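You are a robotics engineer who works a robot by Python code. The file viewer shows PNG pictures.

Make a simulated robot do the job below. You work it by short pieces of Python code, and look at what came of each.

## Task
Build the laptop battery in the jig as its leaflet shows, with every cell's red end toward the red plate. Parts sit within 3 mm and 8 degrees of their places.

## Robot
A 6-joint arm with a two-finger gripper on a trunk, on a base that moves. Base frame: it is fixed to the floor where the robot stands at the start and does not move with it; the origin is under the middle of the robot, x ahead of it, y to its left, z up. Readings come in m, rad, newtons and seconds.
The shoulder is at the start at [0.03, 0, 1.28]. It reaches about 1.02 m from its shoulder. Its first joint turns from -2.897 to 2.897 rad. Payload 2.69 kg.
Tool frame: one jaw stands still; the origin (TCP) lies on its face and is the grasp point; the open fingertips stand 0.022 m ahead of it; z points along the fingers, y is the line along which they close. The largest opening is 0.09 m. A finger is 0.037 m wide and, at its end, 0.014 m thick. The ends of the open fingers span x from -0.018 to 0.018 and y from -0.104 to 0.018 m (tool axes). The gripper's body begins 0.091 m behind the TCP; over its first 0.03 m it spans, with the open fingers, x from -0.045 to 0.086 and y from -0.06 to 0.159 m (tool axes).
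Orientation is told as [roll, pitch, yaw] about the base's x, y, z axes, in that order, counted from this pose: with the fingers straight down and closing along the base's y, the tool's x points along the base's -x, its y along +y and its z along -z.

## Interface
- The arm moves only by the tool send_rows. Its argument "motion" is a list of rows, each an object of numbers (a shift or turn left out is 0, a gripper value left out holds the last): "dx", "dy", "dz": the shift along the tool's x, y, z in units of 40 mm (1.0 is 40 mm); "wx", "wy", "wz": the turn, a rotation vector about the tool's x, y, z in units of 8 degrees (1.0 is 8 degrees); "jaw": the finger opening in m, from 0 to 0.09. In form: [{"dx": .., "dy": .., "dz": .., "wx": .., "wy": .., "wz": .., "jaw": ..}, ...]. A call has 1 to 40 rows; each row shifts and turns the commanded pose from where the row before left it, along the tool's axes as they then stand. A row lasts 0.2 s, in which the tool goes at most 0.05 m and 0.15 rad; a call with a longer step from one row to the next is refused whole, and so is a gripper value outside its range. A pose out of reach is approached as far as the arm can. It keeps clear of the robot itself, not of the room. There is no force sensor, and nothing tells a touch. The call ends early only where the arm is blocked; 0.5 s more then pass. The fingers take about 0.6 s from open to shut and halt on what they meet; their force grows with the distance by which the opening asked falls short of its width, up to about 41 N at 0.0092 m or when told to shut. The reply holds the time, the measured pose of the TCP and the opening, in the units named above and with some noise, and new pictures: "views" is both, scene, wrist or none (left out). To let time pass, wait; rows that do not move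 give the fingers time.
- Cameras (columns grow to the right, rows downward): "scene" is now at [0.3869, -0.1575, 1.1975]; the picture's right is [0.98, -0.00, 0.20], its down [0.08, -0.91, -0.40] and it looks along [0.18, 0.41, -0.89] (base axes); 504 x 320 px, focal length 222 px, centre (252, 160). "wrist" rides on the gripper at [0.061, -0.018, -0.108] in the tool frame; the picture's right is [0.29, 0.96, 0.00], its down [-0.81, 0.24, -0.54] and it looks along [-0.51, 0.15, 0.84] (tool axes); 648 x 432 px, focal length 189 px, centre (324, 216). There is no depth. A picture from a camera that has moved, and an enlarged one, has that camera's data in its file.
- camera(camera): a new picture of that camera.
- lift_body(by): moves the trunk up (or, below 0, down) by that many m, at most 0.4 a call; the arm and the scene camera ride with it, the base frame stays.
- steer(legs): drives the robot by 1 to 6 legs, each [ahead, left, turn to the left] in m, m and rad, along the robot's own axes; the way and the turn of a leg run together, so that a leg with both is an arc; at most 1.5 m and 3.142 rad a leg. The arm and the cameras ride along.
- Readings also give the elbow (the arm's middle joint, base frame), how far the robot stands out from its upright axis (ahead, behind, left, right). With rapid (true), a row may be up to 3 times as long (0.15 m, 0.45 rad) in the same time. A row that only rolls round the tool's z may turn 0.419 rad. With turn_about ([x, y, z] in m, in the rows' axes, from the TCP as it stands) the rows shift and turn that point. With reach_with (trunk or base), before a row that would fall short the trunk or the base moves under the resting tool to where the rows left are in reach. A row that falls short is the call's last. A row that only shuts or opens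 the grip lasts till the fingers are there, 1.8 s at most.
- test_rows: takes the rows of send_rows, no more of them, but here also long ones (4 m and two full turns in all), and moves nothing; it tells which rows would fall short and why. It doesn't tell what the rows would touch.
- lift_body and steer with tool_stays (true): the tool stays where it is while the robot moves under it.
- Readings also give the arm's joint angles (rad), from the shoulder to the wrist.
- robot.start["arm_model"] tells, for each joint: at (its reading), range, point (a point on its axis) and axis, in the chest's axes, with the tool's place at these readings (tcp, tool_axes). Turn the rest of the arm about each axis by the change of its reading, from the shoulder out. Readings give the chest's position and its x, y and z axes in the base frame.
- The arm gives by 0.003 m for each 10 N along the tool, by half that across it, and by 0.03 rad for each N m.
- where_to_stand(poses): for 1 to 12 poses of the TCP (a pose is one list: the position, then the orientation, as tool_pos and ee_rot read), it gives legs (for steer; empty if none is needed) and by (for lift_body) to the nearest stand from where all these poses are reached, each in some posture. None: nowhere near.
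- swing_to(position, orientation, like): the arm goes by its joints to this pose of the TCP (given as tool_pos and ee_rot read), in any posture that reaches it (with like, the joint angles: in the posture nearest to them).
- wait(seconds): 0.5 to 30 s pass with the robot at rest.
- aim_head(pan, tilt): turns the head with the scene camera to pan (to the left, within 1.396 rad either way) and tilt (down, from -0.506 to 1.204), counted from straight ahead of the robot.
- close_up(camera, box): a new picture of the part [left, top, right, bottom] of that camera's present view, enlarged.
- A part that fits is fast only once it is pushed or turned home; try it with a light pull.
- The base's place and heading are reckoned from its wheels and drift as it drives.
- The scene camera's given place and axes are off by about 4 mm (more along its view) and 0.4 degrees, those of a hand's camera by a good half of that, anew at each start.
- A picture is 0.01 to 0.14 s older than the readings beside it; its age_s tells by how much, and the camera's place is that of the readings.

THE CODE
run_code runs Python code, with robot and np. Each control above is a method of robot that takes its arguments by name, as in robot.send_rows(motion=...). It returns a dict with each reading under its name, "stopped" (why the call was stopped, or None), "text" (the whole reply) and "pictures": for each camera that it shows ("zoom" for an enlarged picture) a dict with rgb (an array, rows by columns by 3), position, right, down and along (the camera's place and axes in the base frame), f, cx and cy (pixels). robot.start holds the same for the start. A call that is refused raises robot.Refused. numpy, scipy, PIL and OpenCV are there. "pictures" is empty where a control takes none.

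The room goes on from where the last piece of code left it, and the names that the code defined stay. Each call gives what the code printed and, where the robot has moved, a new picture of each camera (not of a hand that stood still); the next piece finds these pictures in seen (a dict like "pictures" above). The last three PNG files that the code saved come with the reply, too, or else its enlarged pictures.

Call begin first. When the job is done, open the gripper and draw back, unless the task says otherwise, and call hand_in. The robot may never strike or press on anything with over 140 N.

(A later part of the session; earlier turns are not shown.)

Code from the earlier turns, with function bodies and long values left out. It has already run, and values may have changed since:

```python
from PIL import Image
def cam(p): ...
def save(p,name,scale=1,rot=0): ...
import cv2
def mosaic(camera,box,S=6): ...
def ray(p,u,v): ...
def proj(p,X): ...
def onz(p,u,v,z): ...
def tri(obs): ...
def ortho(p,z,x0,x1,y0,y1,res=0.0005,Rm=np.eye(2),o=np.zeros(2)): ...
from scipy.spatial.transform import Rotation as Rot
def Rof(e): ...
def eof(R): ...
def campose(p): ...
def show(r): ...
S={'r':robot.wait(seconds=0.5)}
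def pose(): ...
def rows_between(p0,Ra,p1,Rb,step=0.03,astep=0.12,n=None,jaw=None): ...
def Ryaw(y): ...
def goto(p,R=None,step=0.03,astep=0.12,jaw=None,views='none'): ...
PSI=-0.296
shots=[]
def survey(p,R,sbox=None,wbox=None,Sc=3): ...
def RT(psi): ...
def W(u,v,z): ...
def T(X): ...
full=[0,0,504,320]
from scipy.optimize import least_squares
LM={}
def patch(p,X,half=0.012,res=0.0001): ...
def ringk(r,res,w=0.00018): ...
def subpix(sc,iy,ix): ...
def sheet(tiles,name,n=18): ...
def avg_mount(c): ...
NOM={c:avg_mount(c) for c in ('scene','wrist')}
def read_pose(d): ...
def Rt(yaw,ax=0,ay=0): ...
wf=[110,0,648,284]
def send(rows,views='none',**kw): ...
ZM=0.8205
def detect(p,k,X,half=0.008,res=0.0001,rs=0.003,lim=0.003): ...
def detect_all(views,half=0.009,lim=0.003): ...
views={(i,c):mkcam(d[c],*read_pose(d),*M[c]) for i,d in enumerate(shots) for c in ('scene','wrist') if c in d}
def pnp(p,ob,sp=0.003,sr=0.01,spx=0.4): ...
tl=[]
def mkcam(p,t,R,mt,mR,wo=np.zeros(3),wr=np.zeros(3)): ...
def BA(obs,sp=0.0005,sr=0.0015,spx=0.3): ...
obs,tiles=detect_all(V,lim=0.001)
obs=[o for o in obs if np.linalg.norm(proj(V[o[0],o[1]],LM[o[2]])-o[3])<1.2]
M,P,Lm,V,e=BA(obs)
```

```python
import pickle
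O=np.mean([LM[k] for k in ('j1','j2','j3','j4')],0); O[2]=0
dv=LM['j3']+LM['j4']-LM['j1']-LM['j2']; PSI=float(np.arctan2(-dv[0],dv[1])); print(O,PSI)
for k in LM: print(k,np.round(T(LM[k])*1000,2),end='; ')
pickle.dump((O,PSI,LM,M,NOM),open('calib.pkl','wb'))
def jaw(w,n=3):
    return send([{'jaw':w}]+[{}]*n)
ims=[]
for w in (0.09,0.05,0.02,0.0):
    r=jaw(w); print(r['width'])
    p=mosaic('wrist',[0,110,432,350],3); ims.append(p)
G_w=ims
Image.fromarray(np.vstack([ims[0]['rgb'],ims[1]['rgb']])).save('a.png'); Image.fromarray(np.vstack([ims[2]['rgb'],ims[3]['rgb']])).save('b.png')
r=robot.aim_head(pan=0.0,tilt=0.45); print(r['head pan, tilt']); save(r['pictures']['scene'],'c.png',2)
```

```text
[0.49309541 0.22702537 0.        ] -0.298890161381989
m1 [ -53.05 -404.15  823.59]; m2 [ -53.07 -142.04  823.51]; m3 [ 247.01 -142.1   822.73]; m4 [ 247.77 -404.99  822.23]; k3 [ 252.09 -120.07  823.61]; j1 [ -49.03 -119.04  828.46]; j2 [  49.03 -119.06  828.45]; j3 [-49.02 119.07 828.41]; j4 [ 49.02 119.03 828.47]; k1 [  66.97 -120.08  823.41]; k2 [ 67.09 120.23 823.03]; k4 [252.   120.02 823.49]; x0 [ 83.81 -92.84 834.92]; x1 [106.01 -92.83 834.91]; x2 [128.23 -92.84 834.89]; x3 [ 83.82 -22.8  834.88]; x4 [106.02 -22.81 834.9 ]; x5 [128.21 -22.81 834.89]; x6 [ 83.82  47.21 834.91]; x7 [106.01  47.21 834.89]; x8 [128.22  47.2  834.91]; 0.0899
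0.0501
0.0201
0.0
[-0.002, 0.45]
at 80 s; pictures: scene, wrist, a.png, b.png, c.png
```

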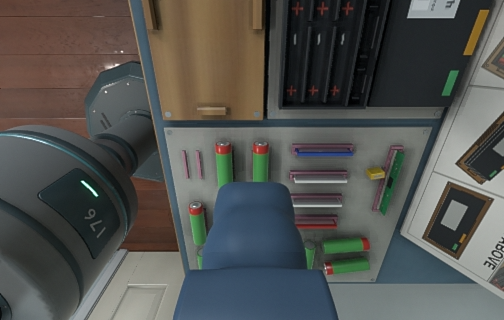

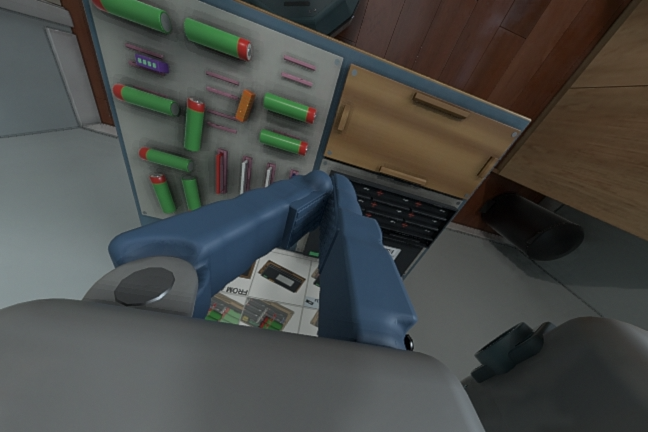

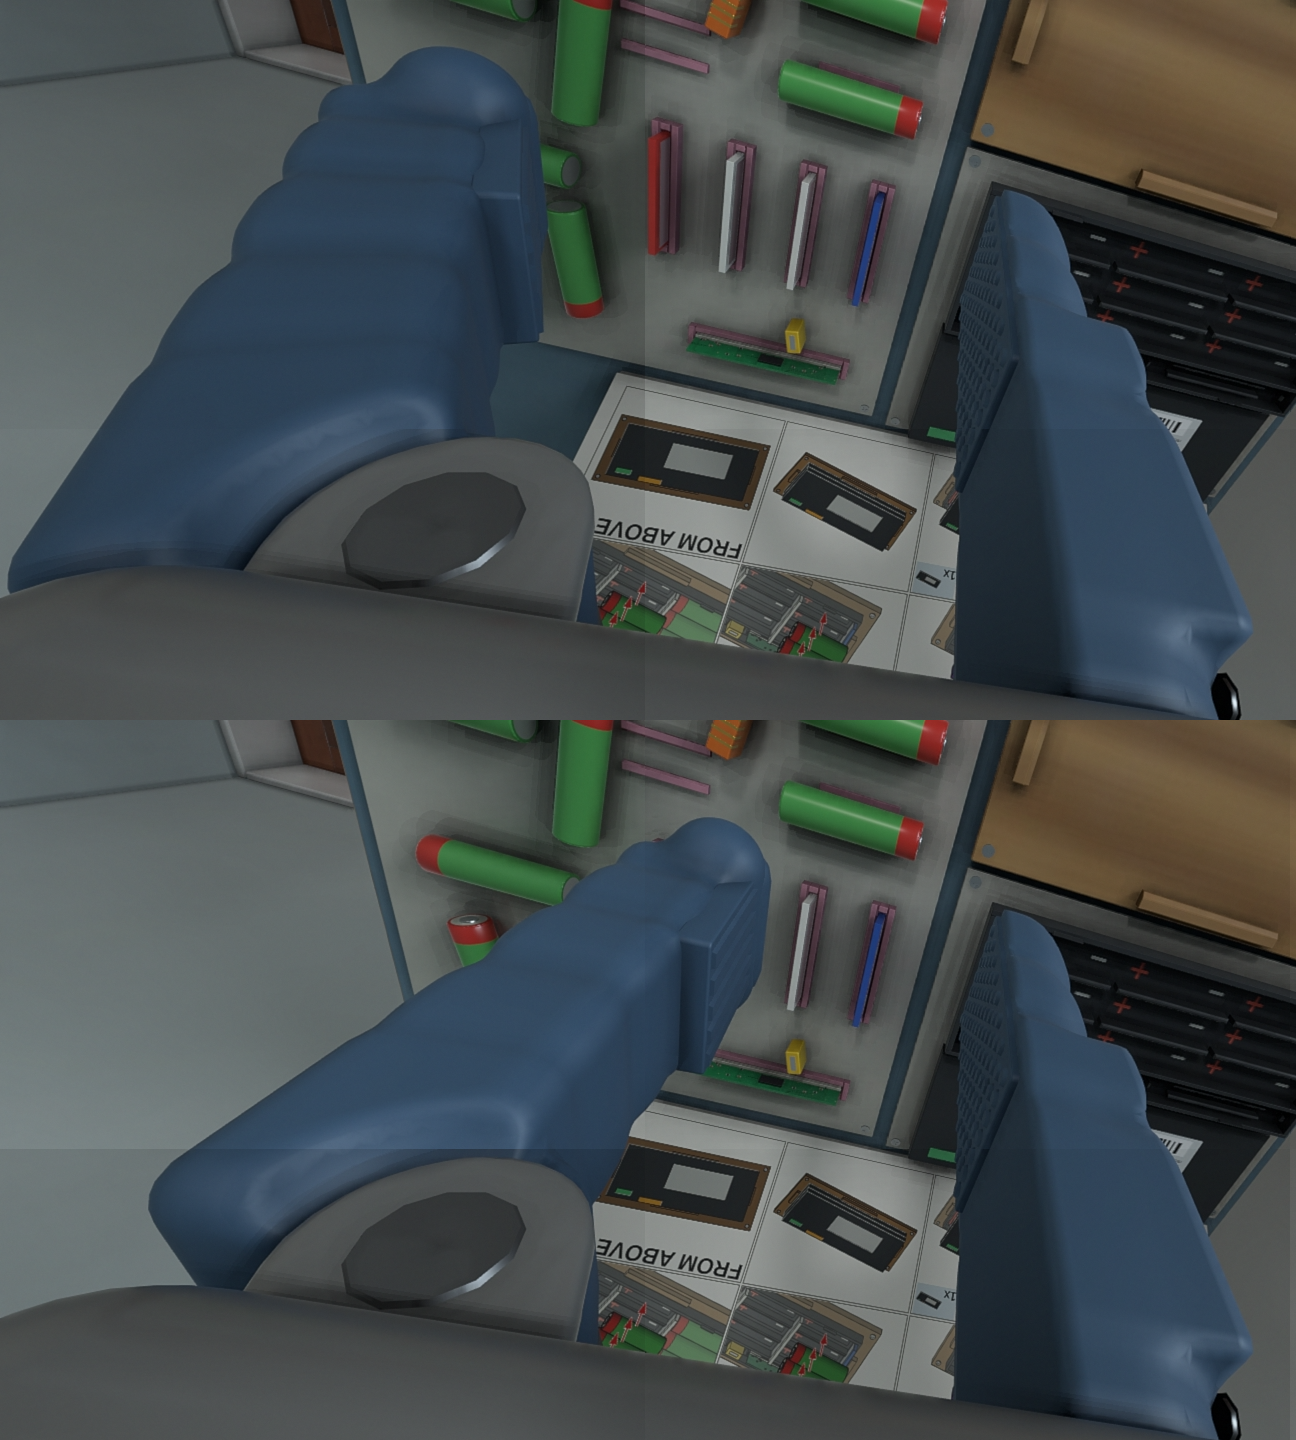

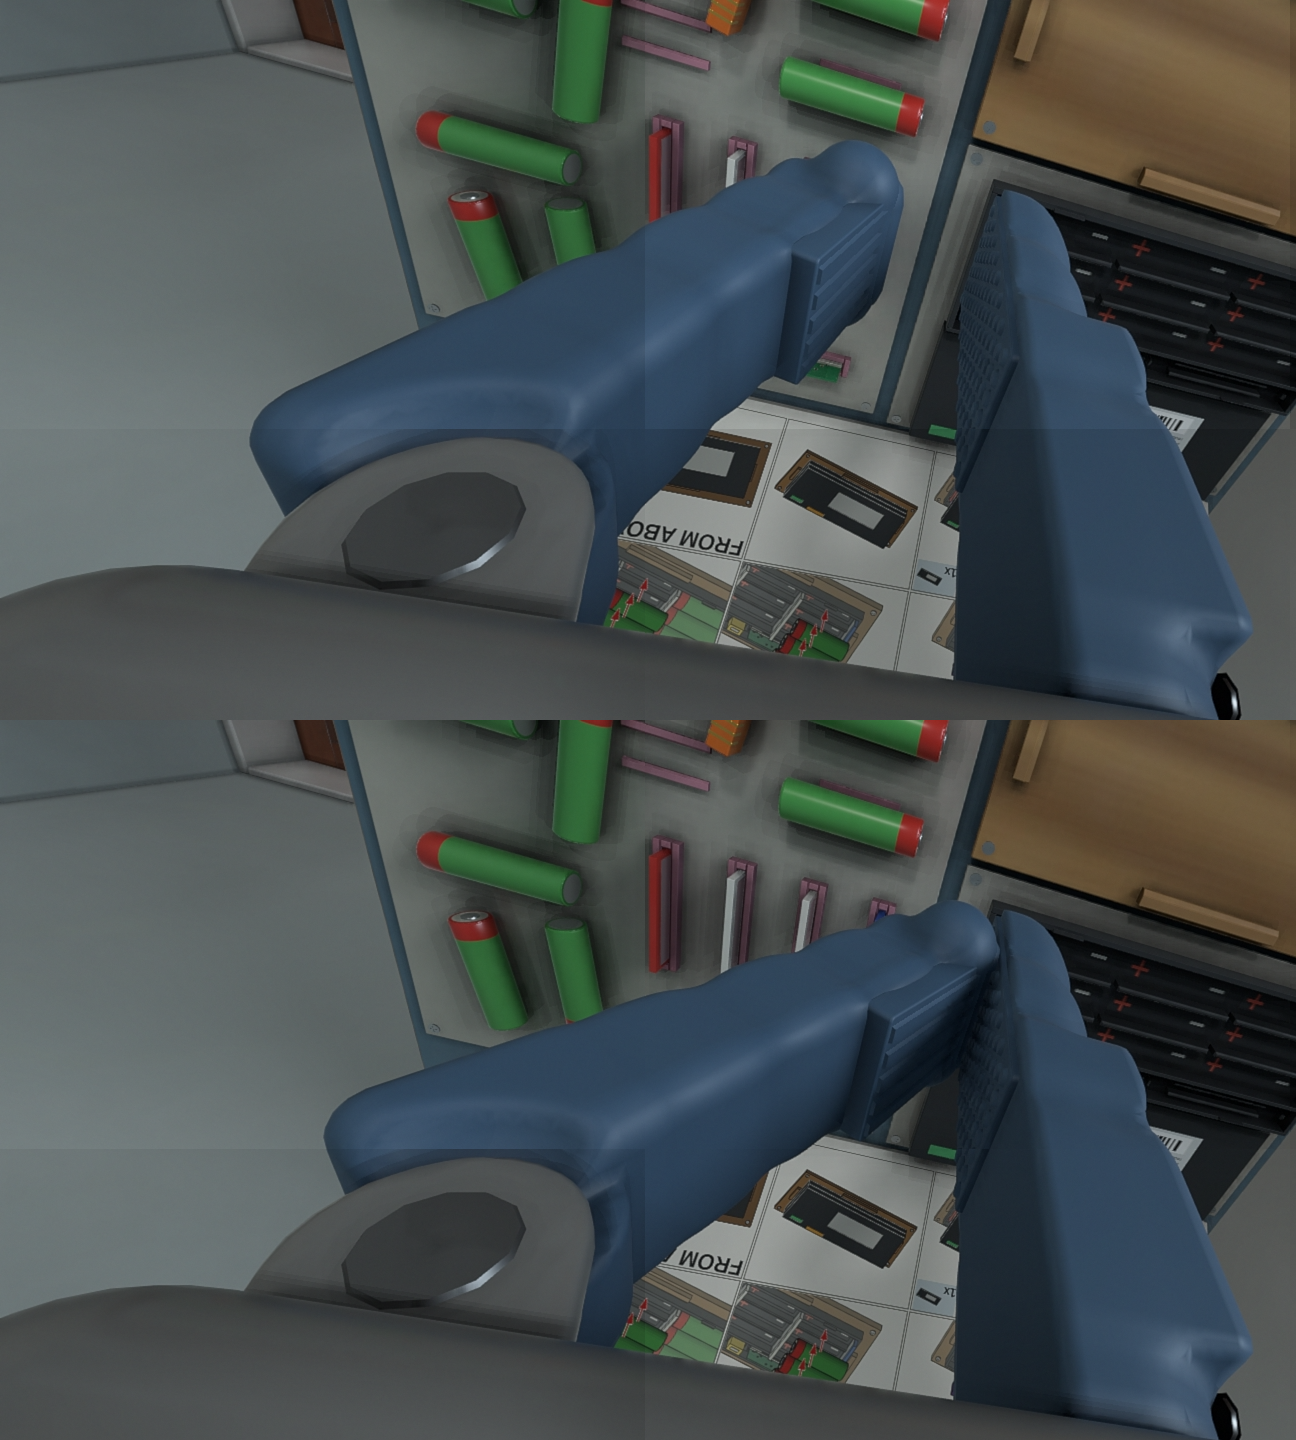

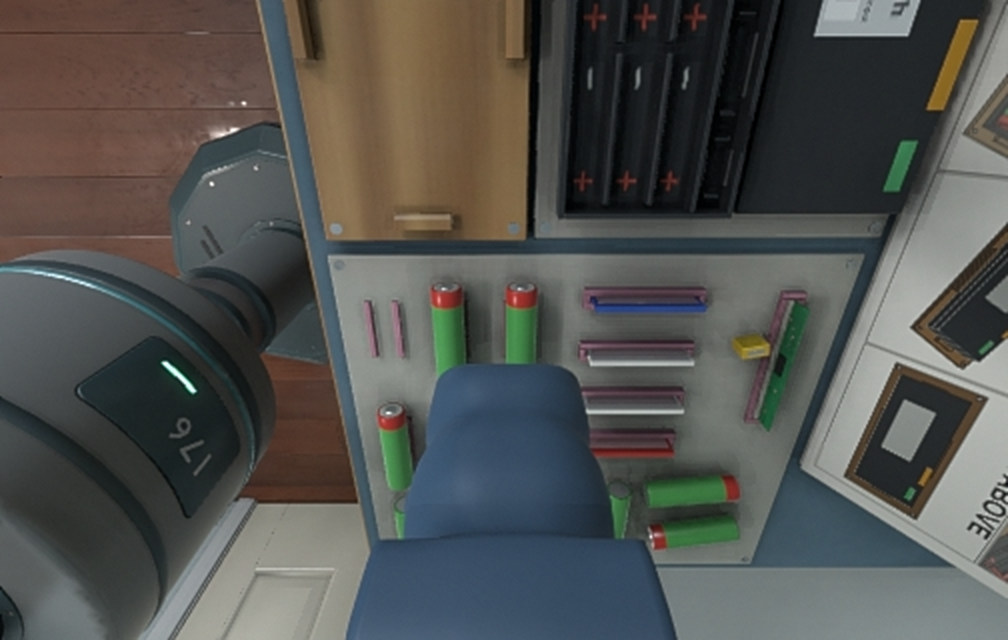

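```python
from PIL import ImageDraw
def toolcam(p,c='wrist'):
    return mkcam(p,np.zeros(3),np.eye(3),*M[c][:2])
def planeview(p,o,a,b,ar,br,res=0.0001,grid=0.005,gain=1.0,col=(255,255,0)):
    # picture of plane o + s*a + t*b ; s to the right, t downward (ranges in m; a range may run backwards)
    s=np.linspace(ar[0],ar[1],int(round(abs(ar[1]-ar[0])/res))+1); t=np.linspace(br[0],br[1],int(round(abs(br[1]-br[0])/res))+1)
    X=np.asarray(o)+s[None,:,None]*np.asarray(a)+t[:,None,None]*np.asarray(b)
    uv=proj(p,X).astype(np.float32)-0.5
    I=cv2.remap(p['rgb'],uv[...,0],uv[...,1],cv2.INTER_CUBIC)
    if gain!=1: I=(255*(I/255.)**(1/gain)).astype(np.uint8)
    if grid:
        J=I.copy()
        for ax,vals in ((0,s),(1,t)):
            for g in np.arange(np.ceil(vals.min()/grid),np.floor(vals.max()/grid)+1)*grid:
                i=int(np.argmin(abs(vals-g)))
                if ax==0: J[:,i]=col; cv2.putText(I,'%g'%round(g*1000,1),(i+2,11),0,0.4,col); cv2.putText(J,'%g'%round(g*1000,1),(i+2,11),0,0.4,col)
                else: J[i,:]=col; cv2.putText(I,'%g'%round(g*1000,1),(2,i-2),0,0.4,col); cv2.putText(J,'%g'%round(g*1000,1),(2,i-2),0,0.4,col)
        I=(0.7*I+0.3*J).astype(np.uint8)
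    return I
r=robot.aim_head(pan=0.0,tilt=0.0)
goto(W(0.0,0.0,0.90),Rt(np.pi/2))
ims=[];GW={}
for w in (0.0,0.005,0.01,0.018,0.035,0.05,0.07,0.09):
    r=jaw(w); p=toolcam(mosaic('wrist',[110,115,431,257] if w>0.02 else [217,140,431,282],6)); GW[w]=p
    y0=-w-0.030 if w>0.02 else -0.045
    I=planeview(p,[0.015,0,0],[0,1,0],[0,0,1],(y0,y0+0.065),(-0.025,0.035),0.000125,gain=1.6); cv2.putText(I,'w=%g'%r['width'],(40,470),0,0.7,(255,255,255)); ims.append(I)
Image.fromarray(np.vstack([np.hstack(ims[:2]),np.hstack(ims[2:4])])).save('a.png')
Image.fromarray(np.vstack([np.hstack(ims[4:6]),np.hstack(ims[6:8])])).save('b.png')
```

```text
at 94 s; pictures: scene, wrist, a.png, b.png
```

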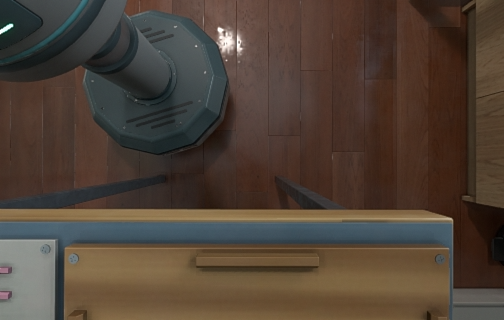

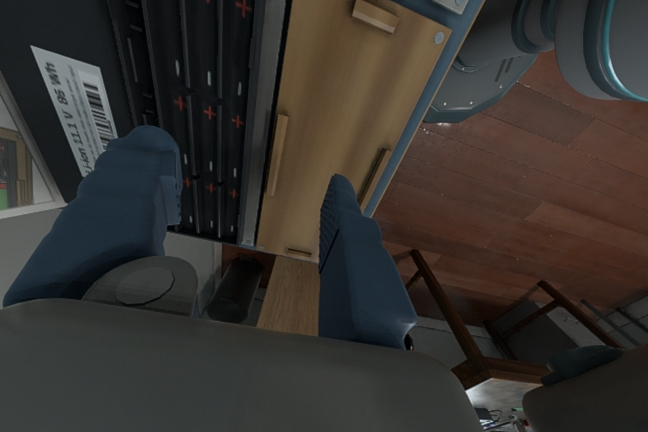

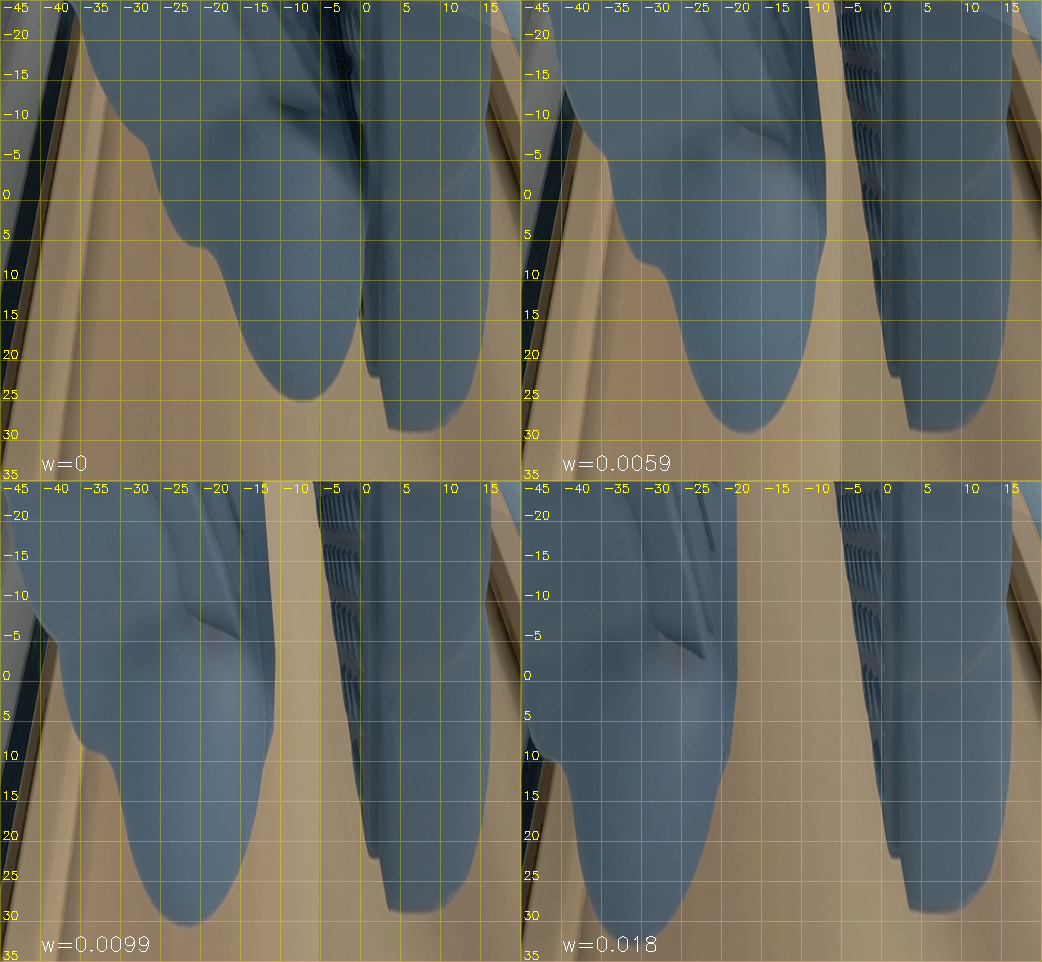

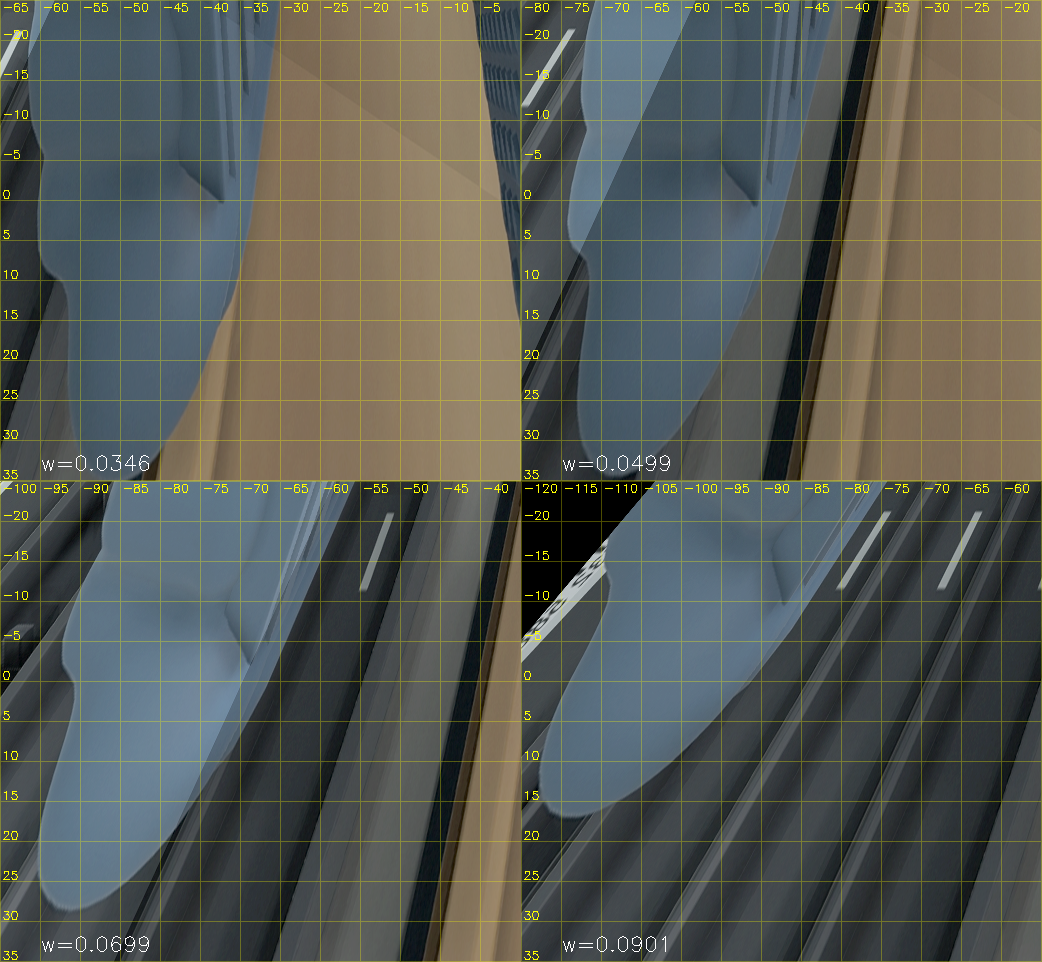

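```python
def fixcam(p,c):
    c0,Rc=campose(p); dR=NOM[c][1].T@M[c][1]; dt=NOM[c][1].T@(M[c][0]-NOM[c][0])
    q=dict(p); q['position']=c0+Rc@dt+(M[c][2] if c=='scene' else 0); q['right'],q['down'],q['along']=(Rc@dR).T; return q
THR=lambda k:(0.57 if k[0]=='x' else 1.3 if k[0]=='j' else 0.8)
def refine(p,sp=0.0006,sr=0.0015,verbose=True):
    ob=[]
    for k,X in LM.items():
        o=detect(p,k,X,0.009,lim=0.002)
        if o and o[1]>THR(k): ob.append((X,o[0],k))
    if not ob: print('no landmarks'); return p
    q,e=pnp(p,ob,sp,sr,spx=0.3*p['f']/600)
    if verbose: print('refine',{o[2]:round(float(x),1) for o,x in zip(ob,e)},np.round((q['position']-p['position'])*1000,2))
    return q
def look(c,box,Sc=6):
    return refine(fixcam(mosaic(c,box,Sc),c))
U=RT(PSI)[:,0]; Vv=RT(PSI)[:,1]; Z=np.array([0,0,1.])
def top(p,z,ur,vr,res=0.0002,grid=0.01,gain=1.0):
    return planeview(p,W(0,0,z),U,Vv,ur,(vr[1],vr[0]),res,grid,gain)
goto(W(0.0,0.0,0.93),Rt(np.pi/2),jaw=0.03)
goto(W(0.115,-0.115,0.94),Rt(0)); S['r']=robot.wait(seconds=0.6)
TA=look('scene',[100,0,480,320])
I=top(TA,0.835,(0.06,0.17),(-0.125,0.125),0.00015,0.01,1.8)
Image.fromarray(I).rotate(90,expand=True).save('a.png')
```

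```text
refine {'k3': 0.1, 'j2': 0.0, 'j4': 0.9, 'k1': 2.6, 'k2': 3.9, 'k4': 0.4, 'x0': 0.4, 'x1': 0.3, 'x2': 0.3, 'x3': 0.0, 'x4': 0.1, 'x5': 0.1, 'x6': 0.2, 'x7': 0.2, 'x8': 0.2} [-0.09  0.18 -0.09]
at 99 s; pictures: scene, wrist, a.png
```

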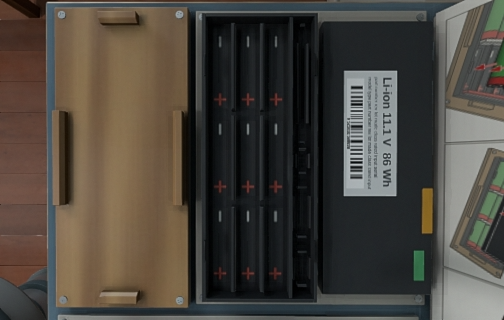

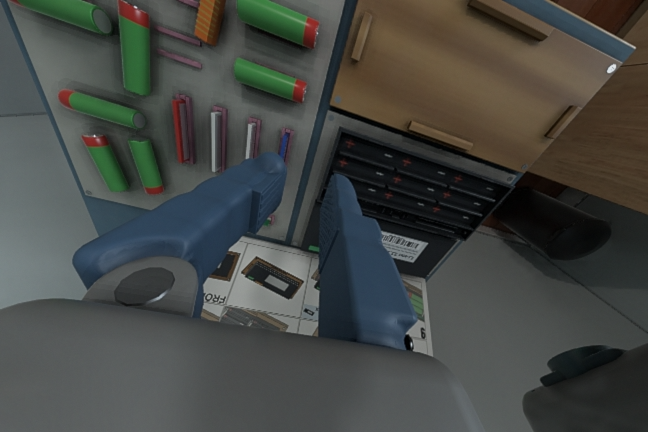

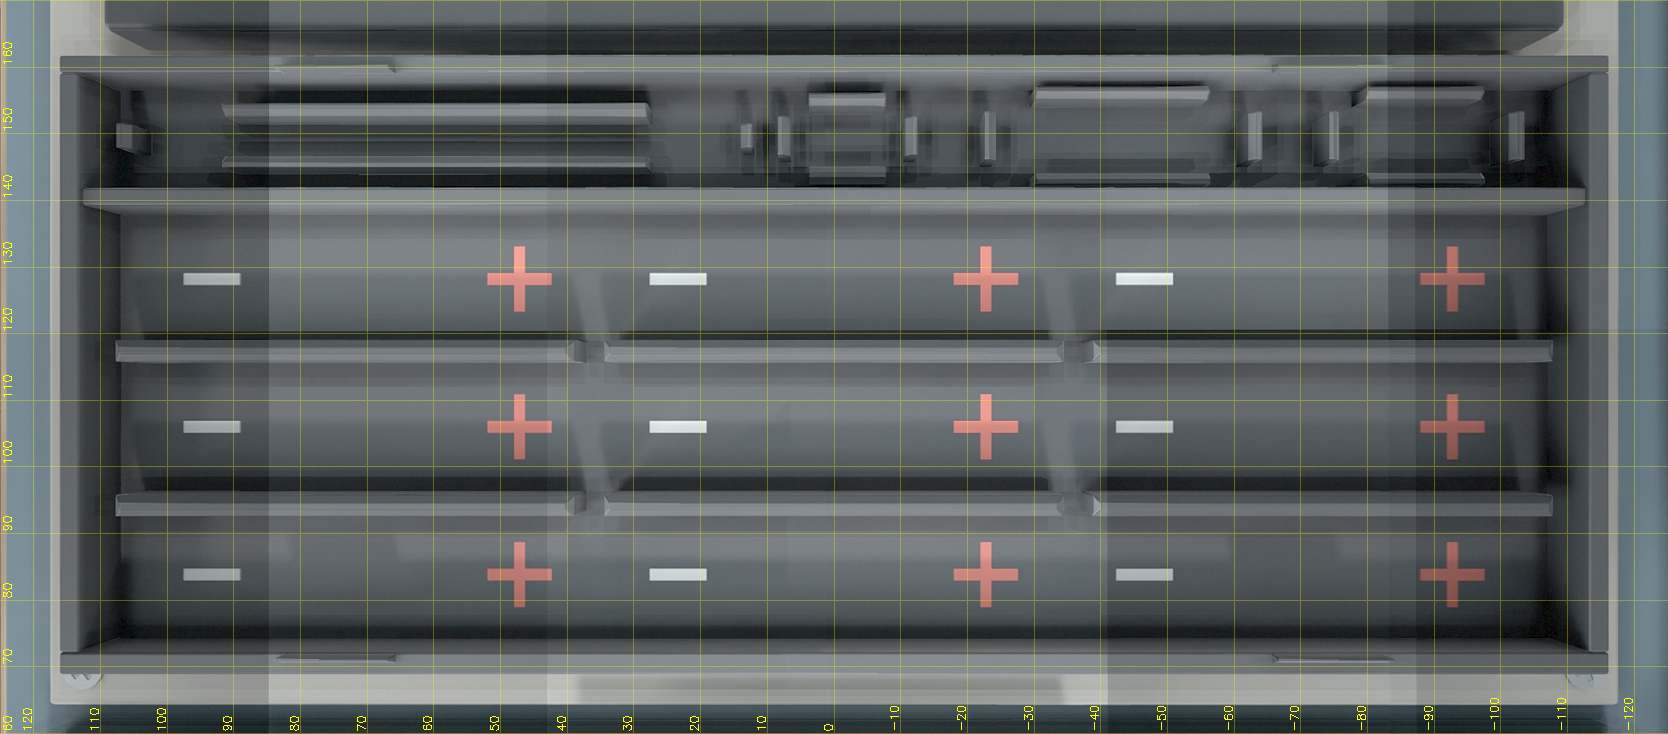

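```python
goto(W(0.01,-0.115,0.90),Rt(0)); robot.aim_head(pan=-0.7,tilt=0.0); S['r']=robot.wait(seconds=0.6)
TB=look('scene',[130,0,420,320]); print(T(TB['position']))
def gam(I,g=1.8): return (255*(I/255.)**(1/g)).astype(np.uint8)
save(gam(TB['rgb']),'a.png',0.85,90)
robot.aim_head(pan=0,tilt=-0.5)
goto(W(0.16,-0.37,0.90),Rt(0)); S['r']=robot.wait(seconds=0.6)
TC=look('scene',[90,0,420,200]); print(T(TC['position']))
save(gam(TC['rgb']),'b.png',0.85)
```

```text
refine {'m3': 0.2, 'k3': 0.7, 'k4': 0.8, 'x1': 0.2, 'x2': 0.1, 'x4': 0.1, 'x5': 0.2, 'x7': 0.2, 'x8': 0.2} [-0.02  0.1   0.03]
[7.00470030e-02 4.10856724e-04 9.89571466e-01]
refine {'m3': 2.9, 'k3': 0.9, 'j2': 0.2, 'j4': 0.3, 'k1': 0.5, 'x0': 0.3, 'x1': 0.3, 'x2': 0.2, 'x4': 0.2, 'x5': 0.1, 'x6': 0.2, 'x8': 0.2} [-0.02 -0.27 -0.1 ]
[ 0.1583217  -0.21775016  0.99608838]
at 107 s; pictures: scene, wrist, a.png, b.png
```

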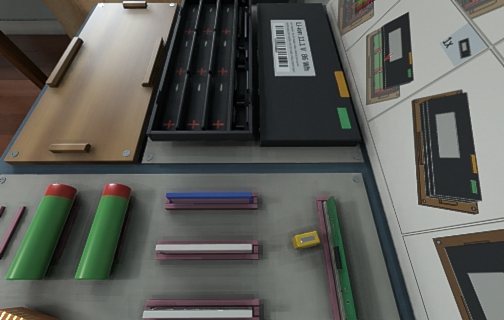

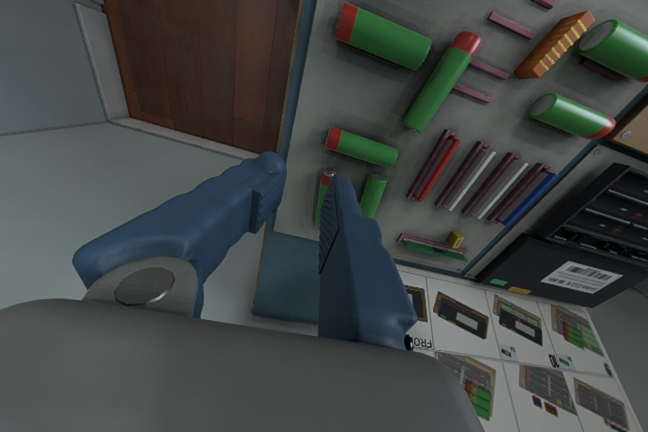

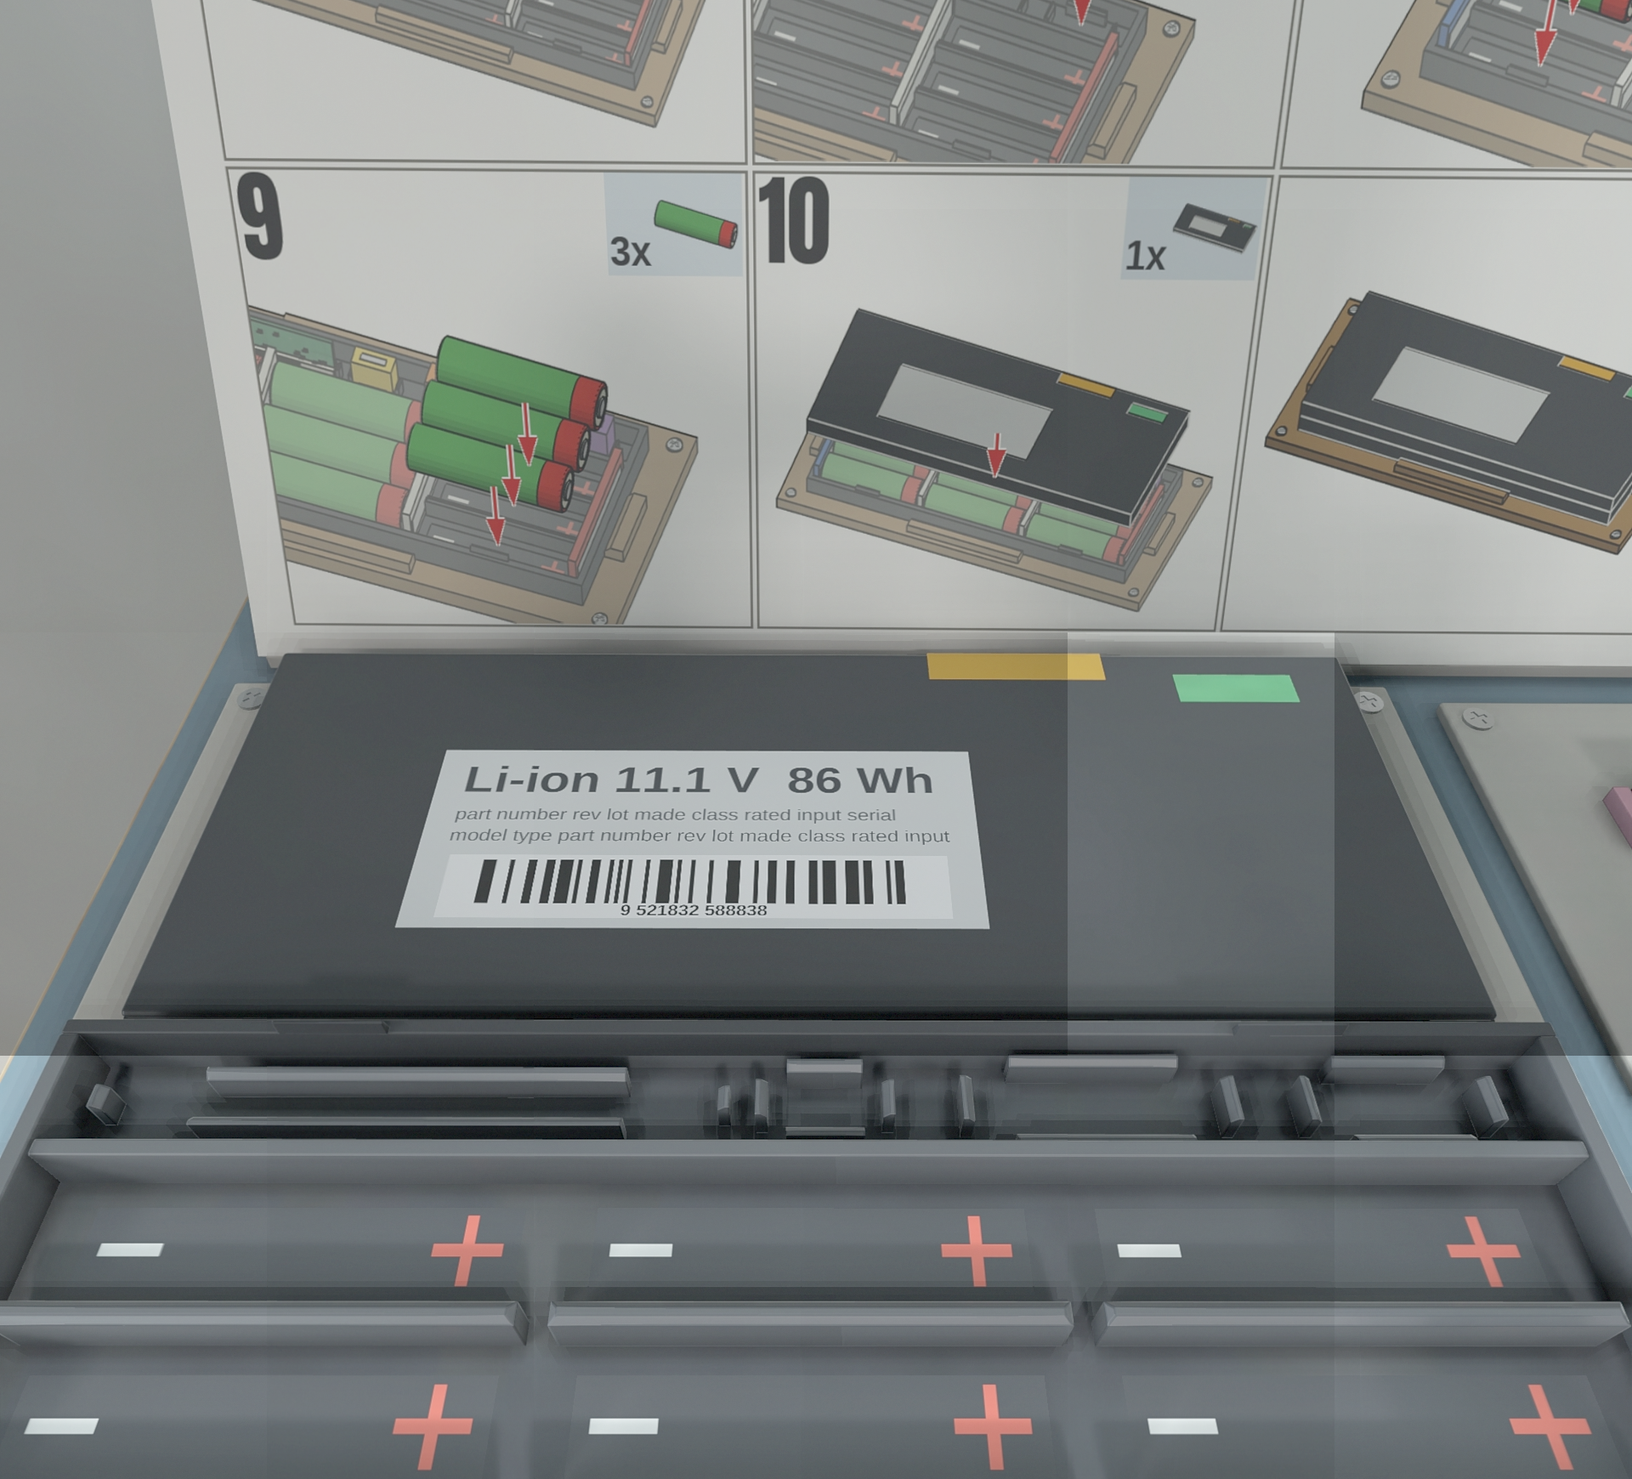

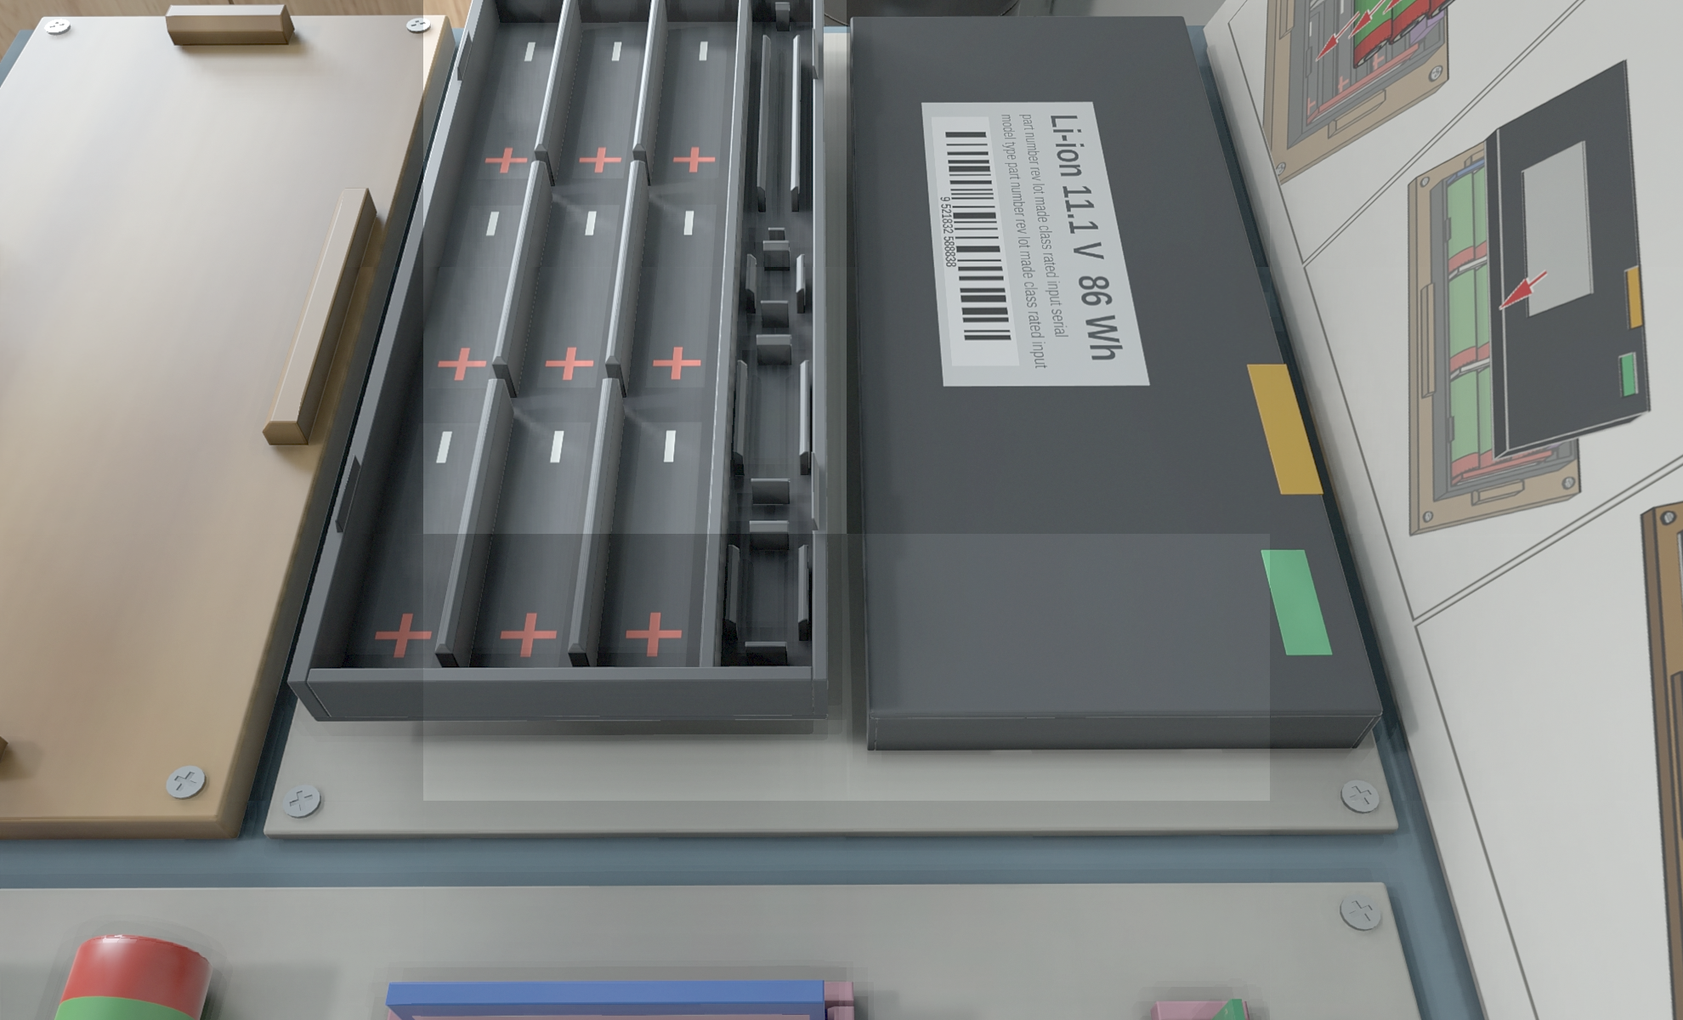

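```python
def ta(x,y): return (TA,*proj(TA,W((170-y*0.15)/1000,(125-x*0.15)/1000,0.835)))
def tc(x,y): return (TC,x/0.85,y/0.85)
def tb(x,y): return (TB,TB['rgb'].shape[1]-y/0.85,x/0.85)
def t3(name,*o):
    X,e=tri(o); print(name,np.round(T(X)*1000,2),e); return T(X)
def onv(o,v):
    c,d=ray(*o); c=T(c); d=d@RT(PSI); return np.round((c+d*(v-c[1])/d[1])*1000,2)
def onu(o,u):
    c,d=ray(*o); c=T(c); d=d@RT(PSI); return np.round((c+d*(u-c[0])/d[0])*1000,2)
def onh(o,z): return np.round(T(onz(*o,z))*1000,2)
a=t3('rim -v -u',ta(1607,673),tc(289,683))
b=t3('rim -v +u',ta(1607,57),tc(827,681))
print('bottom',onv(tc(315,720),a[1]),onv(tc(826,719),a[1]))
for nm,xy in dict(rimFarL=(60,673),rimFarR=(60,57),inner1=(1589,652),inner2=(1589,73),inner3=(78,652),inner4=(78,73)).items(): print(nm,onh(ta(*xy),a[2]))
g=t3('lid green corner',tc(1332,654),tb(1298,701)); t3('lid green corner2',tc(1286,654),tb(1299,701)); g=t3('label',tc(943,386),tb(990,928)); t3('label2',tc(1149,385),tb(968,752)); t3('label3',tc(922,102),tb(396,927))
for nm,xy in dict(l1=(868,714),l2=(1382,715),l3=(851,17),l4=(1184,17)).items(): print(nm,onh(tc(*xy),g[2]))
l=onh(tc(868,714),g[2]); print('lid bottom',onv(tc(868,750),l[1]/1000),onv(tc(1358,747),l[1]/1000))
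t3('rib end top',ta(1552,351),tc(579,645)); t3('div wall top',ta(1585,197),tb(1586,1150))
t3('pcb rib',ta(650,110),tc(795,190),tb(628,1072)); t3('yellow rib',ta(885,99),tb(862,1064)); t3('purple end',ta(1517,112),tb(1492,1078))
I=top(V[1,'scene'],0.828,(-0.065,0.065),(-0.135,0.135),0.0002,0.01)
Image.fromarray(I).rotate(90,expand=True).save('a.png')
```

```text
rim -v -u [  71.25 -109.88  844.48] [[0.2, -0.0], [-0.3, -0.0]]
rim -v +u [ 158.79 -109.94  844.4 ] [[0.4, 0.1], [-0.2, 0.1]]
bottom [  71.2  -109.88  833.6 ] [ 158.66 -109.88  833.15]
rimFarL [ 71.22 109.86 844.48]
rimFarR [158.72 109.86 844.48]
inner1 [  74.2  -107.34  844.48]
inner2 [ 156.45 -107.33  844.48]
inner3 [ 74.2  107.3  844.48]
inner4 [156.45 107.3  844.48]
lid green corner [245.31 -98.89 833.4 ] [[-16.7, 11.4], [15.3, -4.5]]
lid green corner2 [239.51 -97.82 834.95] [[0.9, -0.5], [-0.7, 0.2]]
label [182.96 -30.08 835.03] [[0.5, -0.3], [-0.5, 0.2]]
label2 [224.95 -30.01 834.92] [[0.1, 0.0], [0.0, -0.0]]
label3 [183.04  69.85 835.13] [[-0.5, 0.6], [1.1, -0.3]]
l1 [ 165.8  -110.14  835.03]
l2 [ 253.1  -110.84  835.03]
l3 [166.3  109.12 835.03]
l4 [253.69 108.49 835.03]
lid bottom [ 166.16 -110.14  823.47] [ 253.84 -110.14  823.69]
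rib end top [ 117.3  -102.22  844.09] [[2.5, -0.6], [-2.3, 0.3]]
div wall top [ 138.96 -107.07  843.85] [[0.2, -0.6], [-0.0, 0.8]]
pcb rib [152.4   26.84 840.43] [[1.7, -1.3], [0.0, -0.5], [-1.9, 1.6]]
yellow rib [153.54  -7.46 841.38] [[0.1, -0.1], [0.0, 0.1]]
purple end [151.68 -99.63 840.97] [[-0.6, 4.0], [0.2, -4.3]]
at 107 s; pictures: a.png
```

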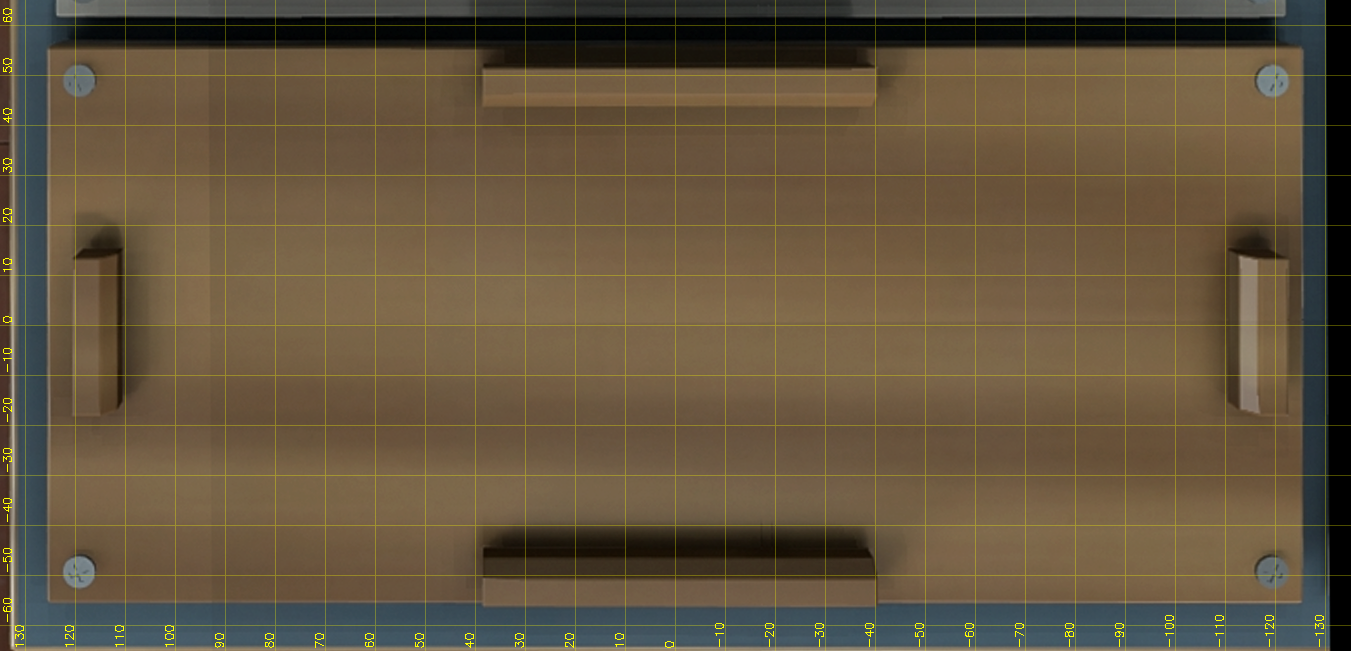

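```python
goto(W(0.1,-0.3,0.93),Rt(0)); goto(W(0.0,0.03,0.90),Rt(0))
r=robot.aim_head(pan=0.45,tilt=0.6); print(r['head pan, tilt'])
r=jaw(0.018,4)
FS=look('scene',[250,0,504,320],4)
FW=look('wrist',[217,0,648,286],4)
save(gam(FS['rgb'],1.4),'a.png')
```

```text
[0.45, 0.599]
refine {'m2': 1.4, 'j1': 0.8} [0.   0.08 0.15]
refine {'x4': 0.3, 'x7': 0.5} [-0.21 -0.74 -0.83]
at 115 s; pictures: scene, wrist, a.png
```

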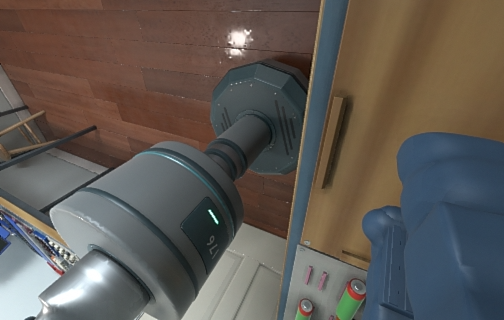

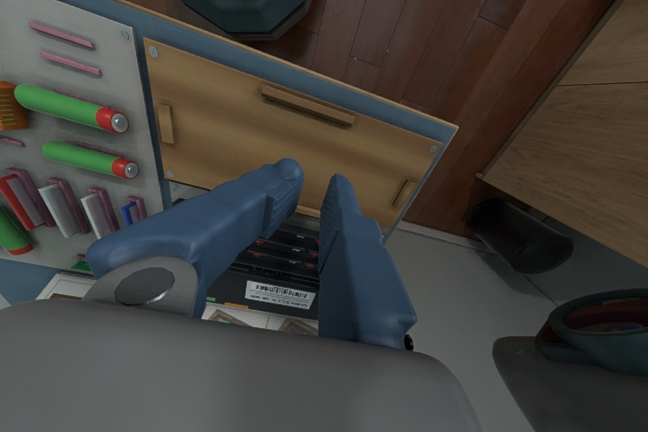

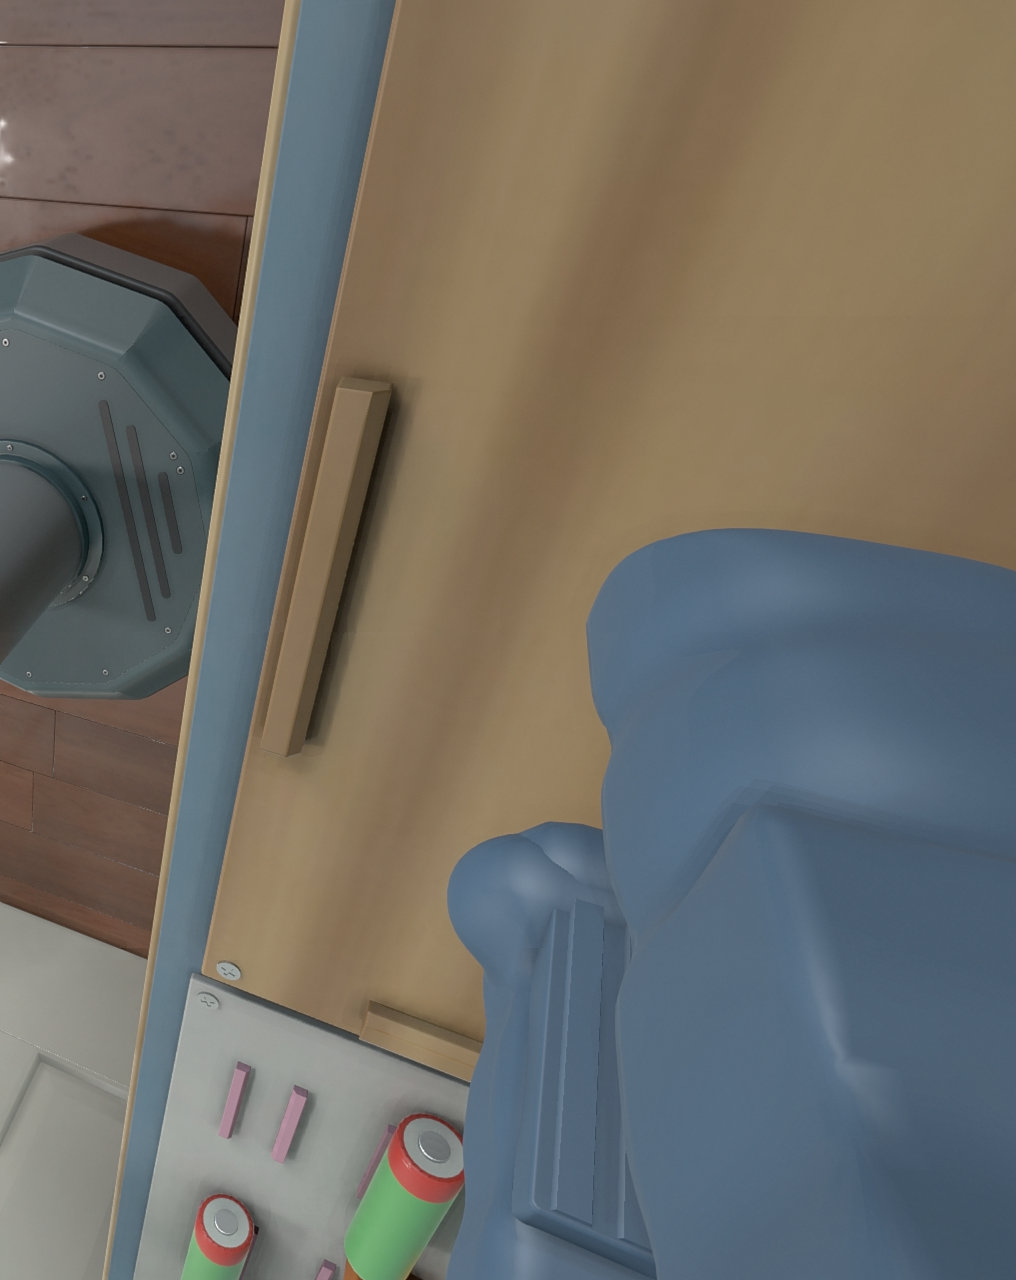

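```python
def totool(p,t,R):
    q=dict(p); q['position']=R.T@(p['position']-t)
    for k in ('right','down','along'): q[k]=R.T@p[k]
    return q
t,R=pose(); FSt=totool(FS,t,R); print(FSt['position'])
FWt=GW[0.018]
save(gam(FWt['rgb'][30:700,230:900],1.6),'a.png',1.5)
save(gam(FSt['rgb'][780:1280,400:700],1.4),'b.png',2)
```

```text
[ 0.03861095  0.05810496 -0.08252646]
at 115 s; pictures: a.png, b.png
```

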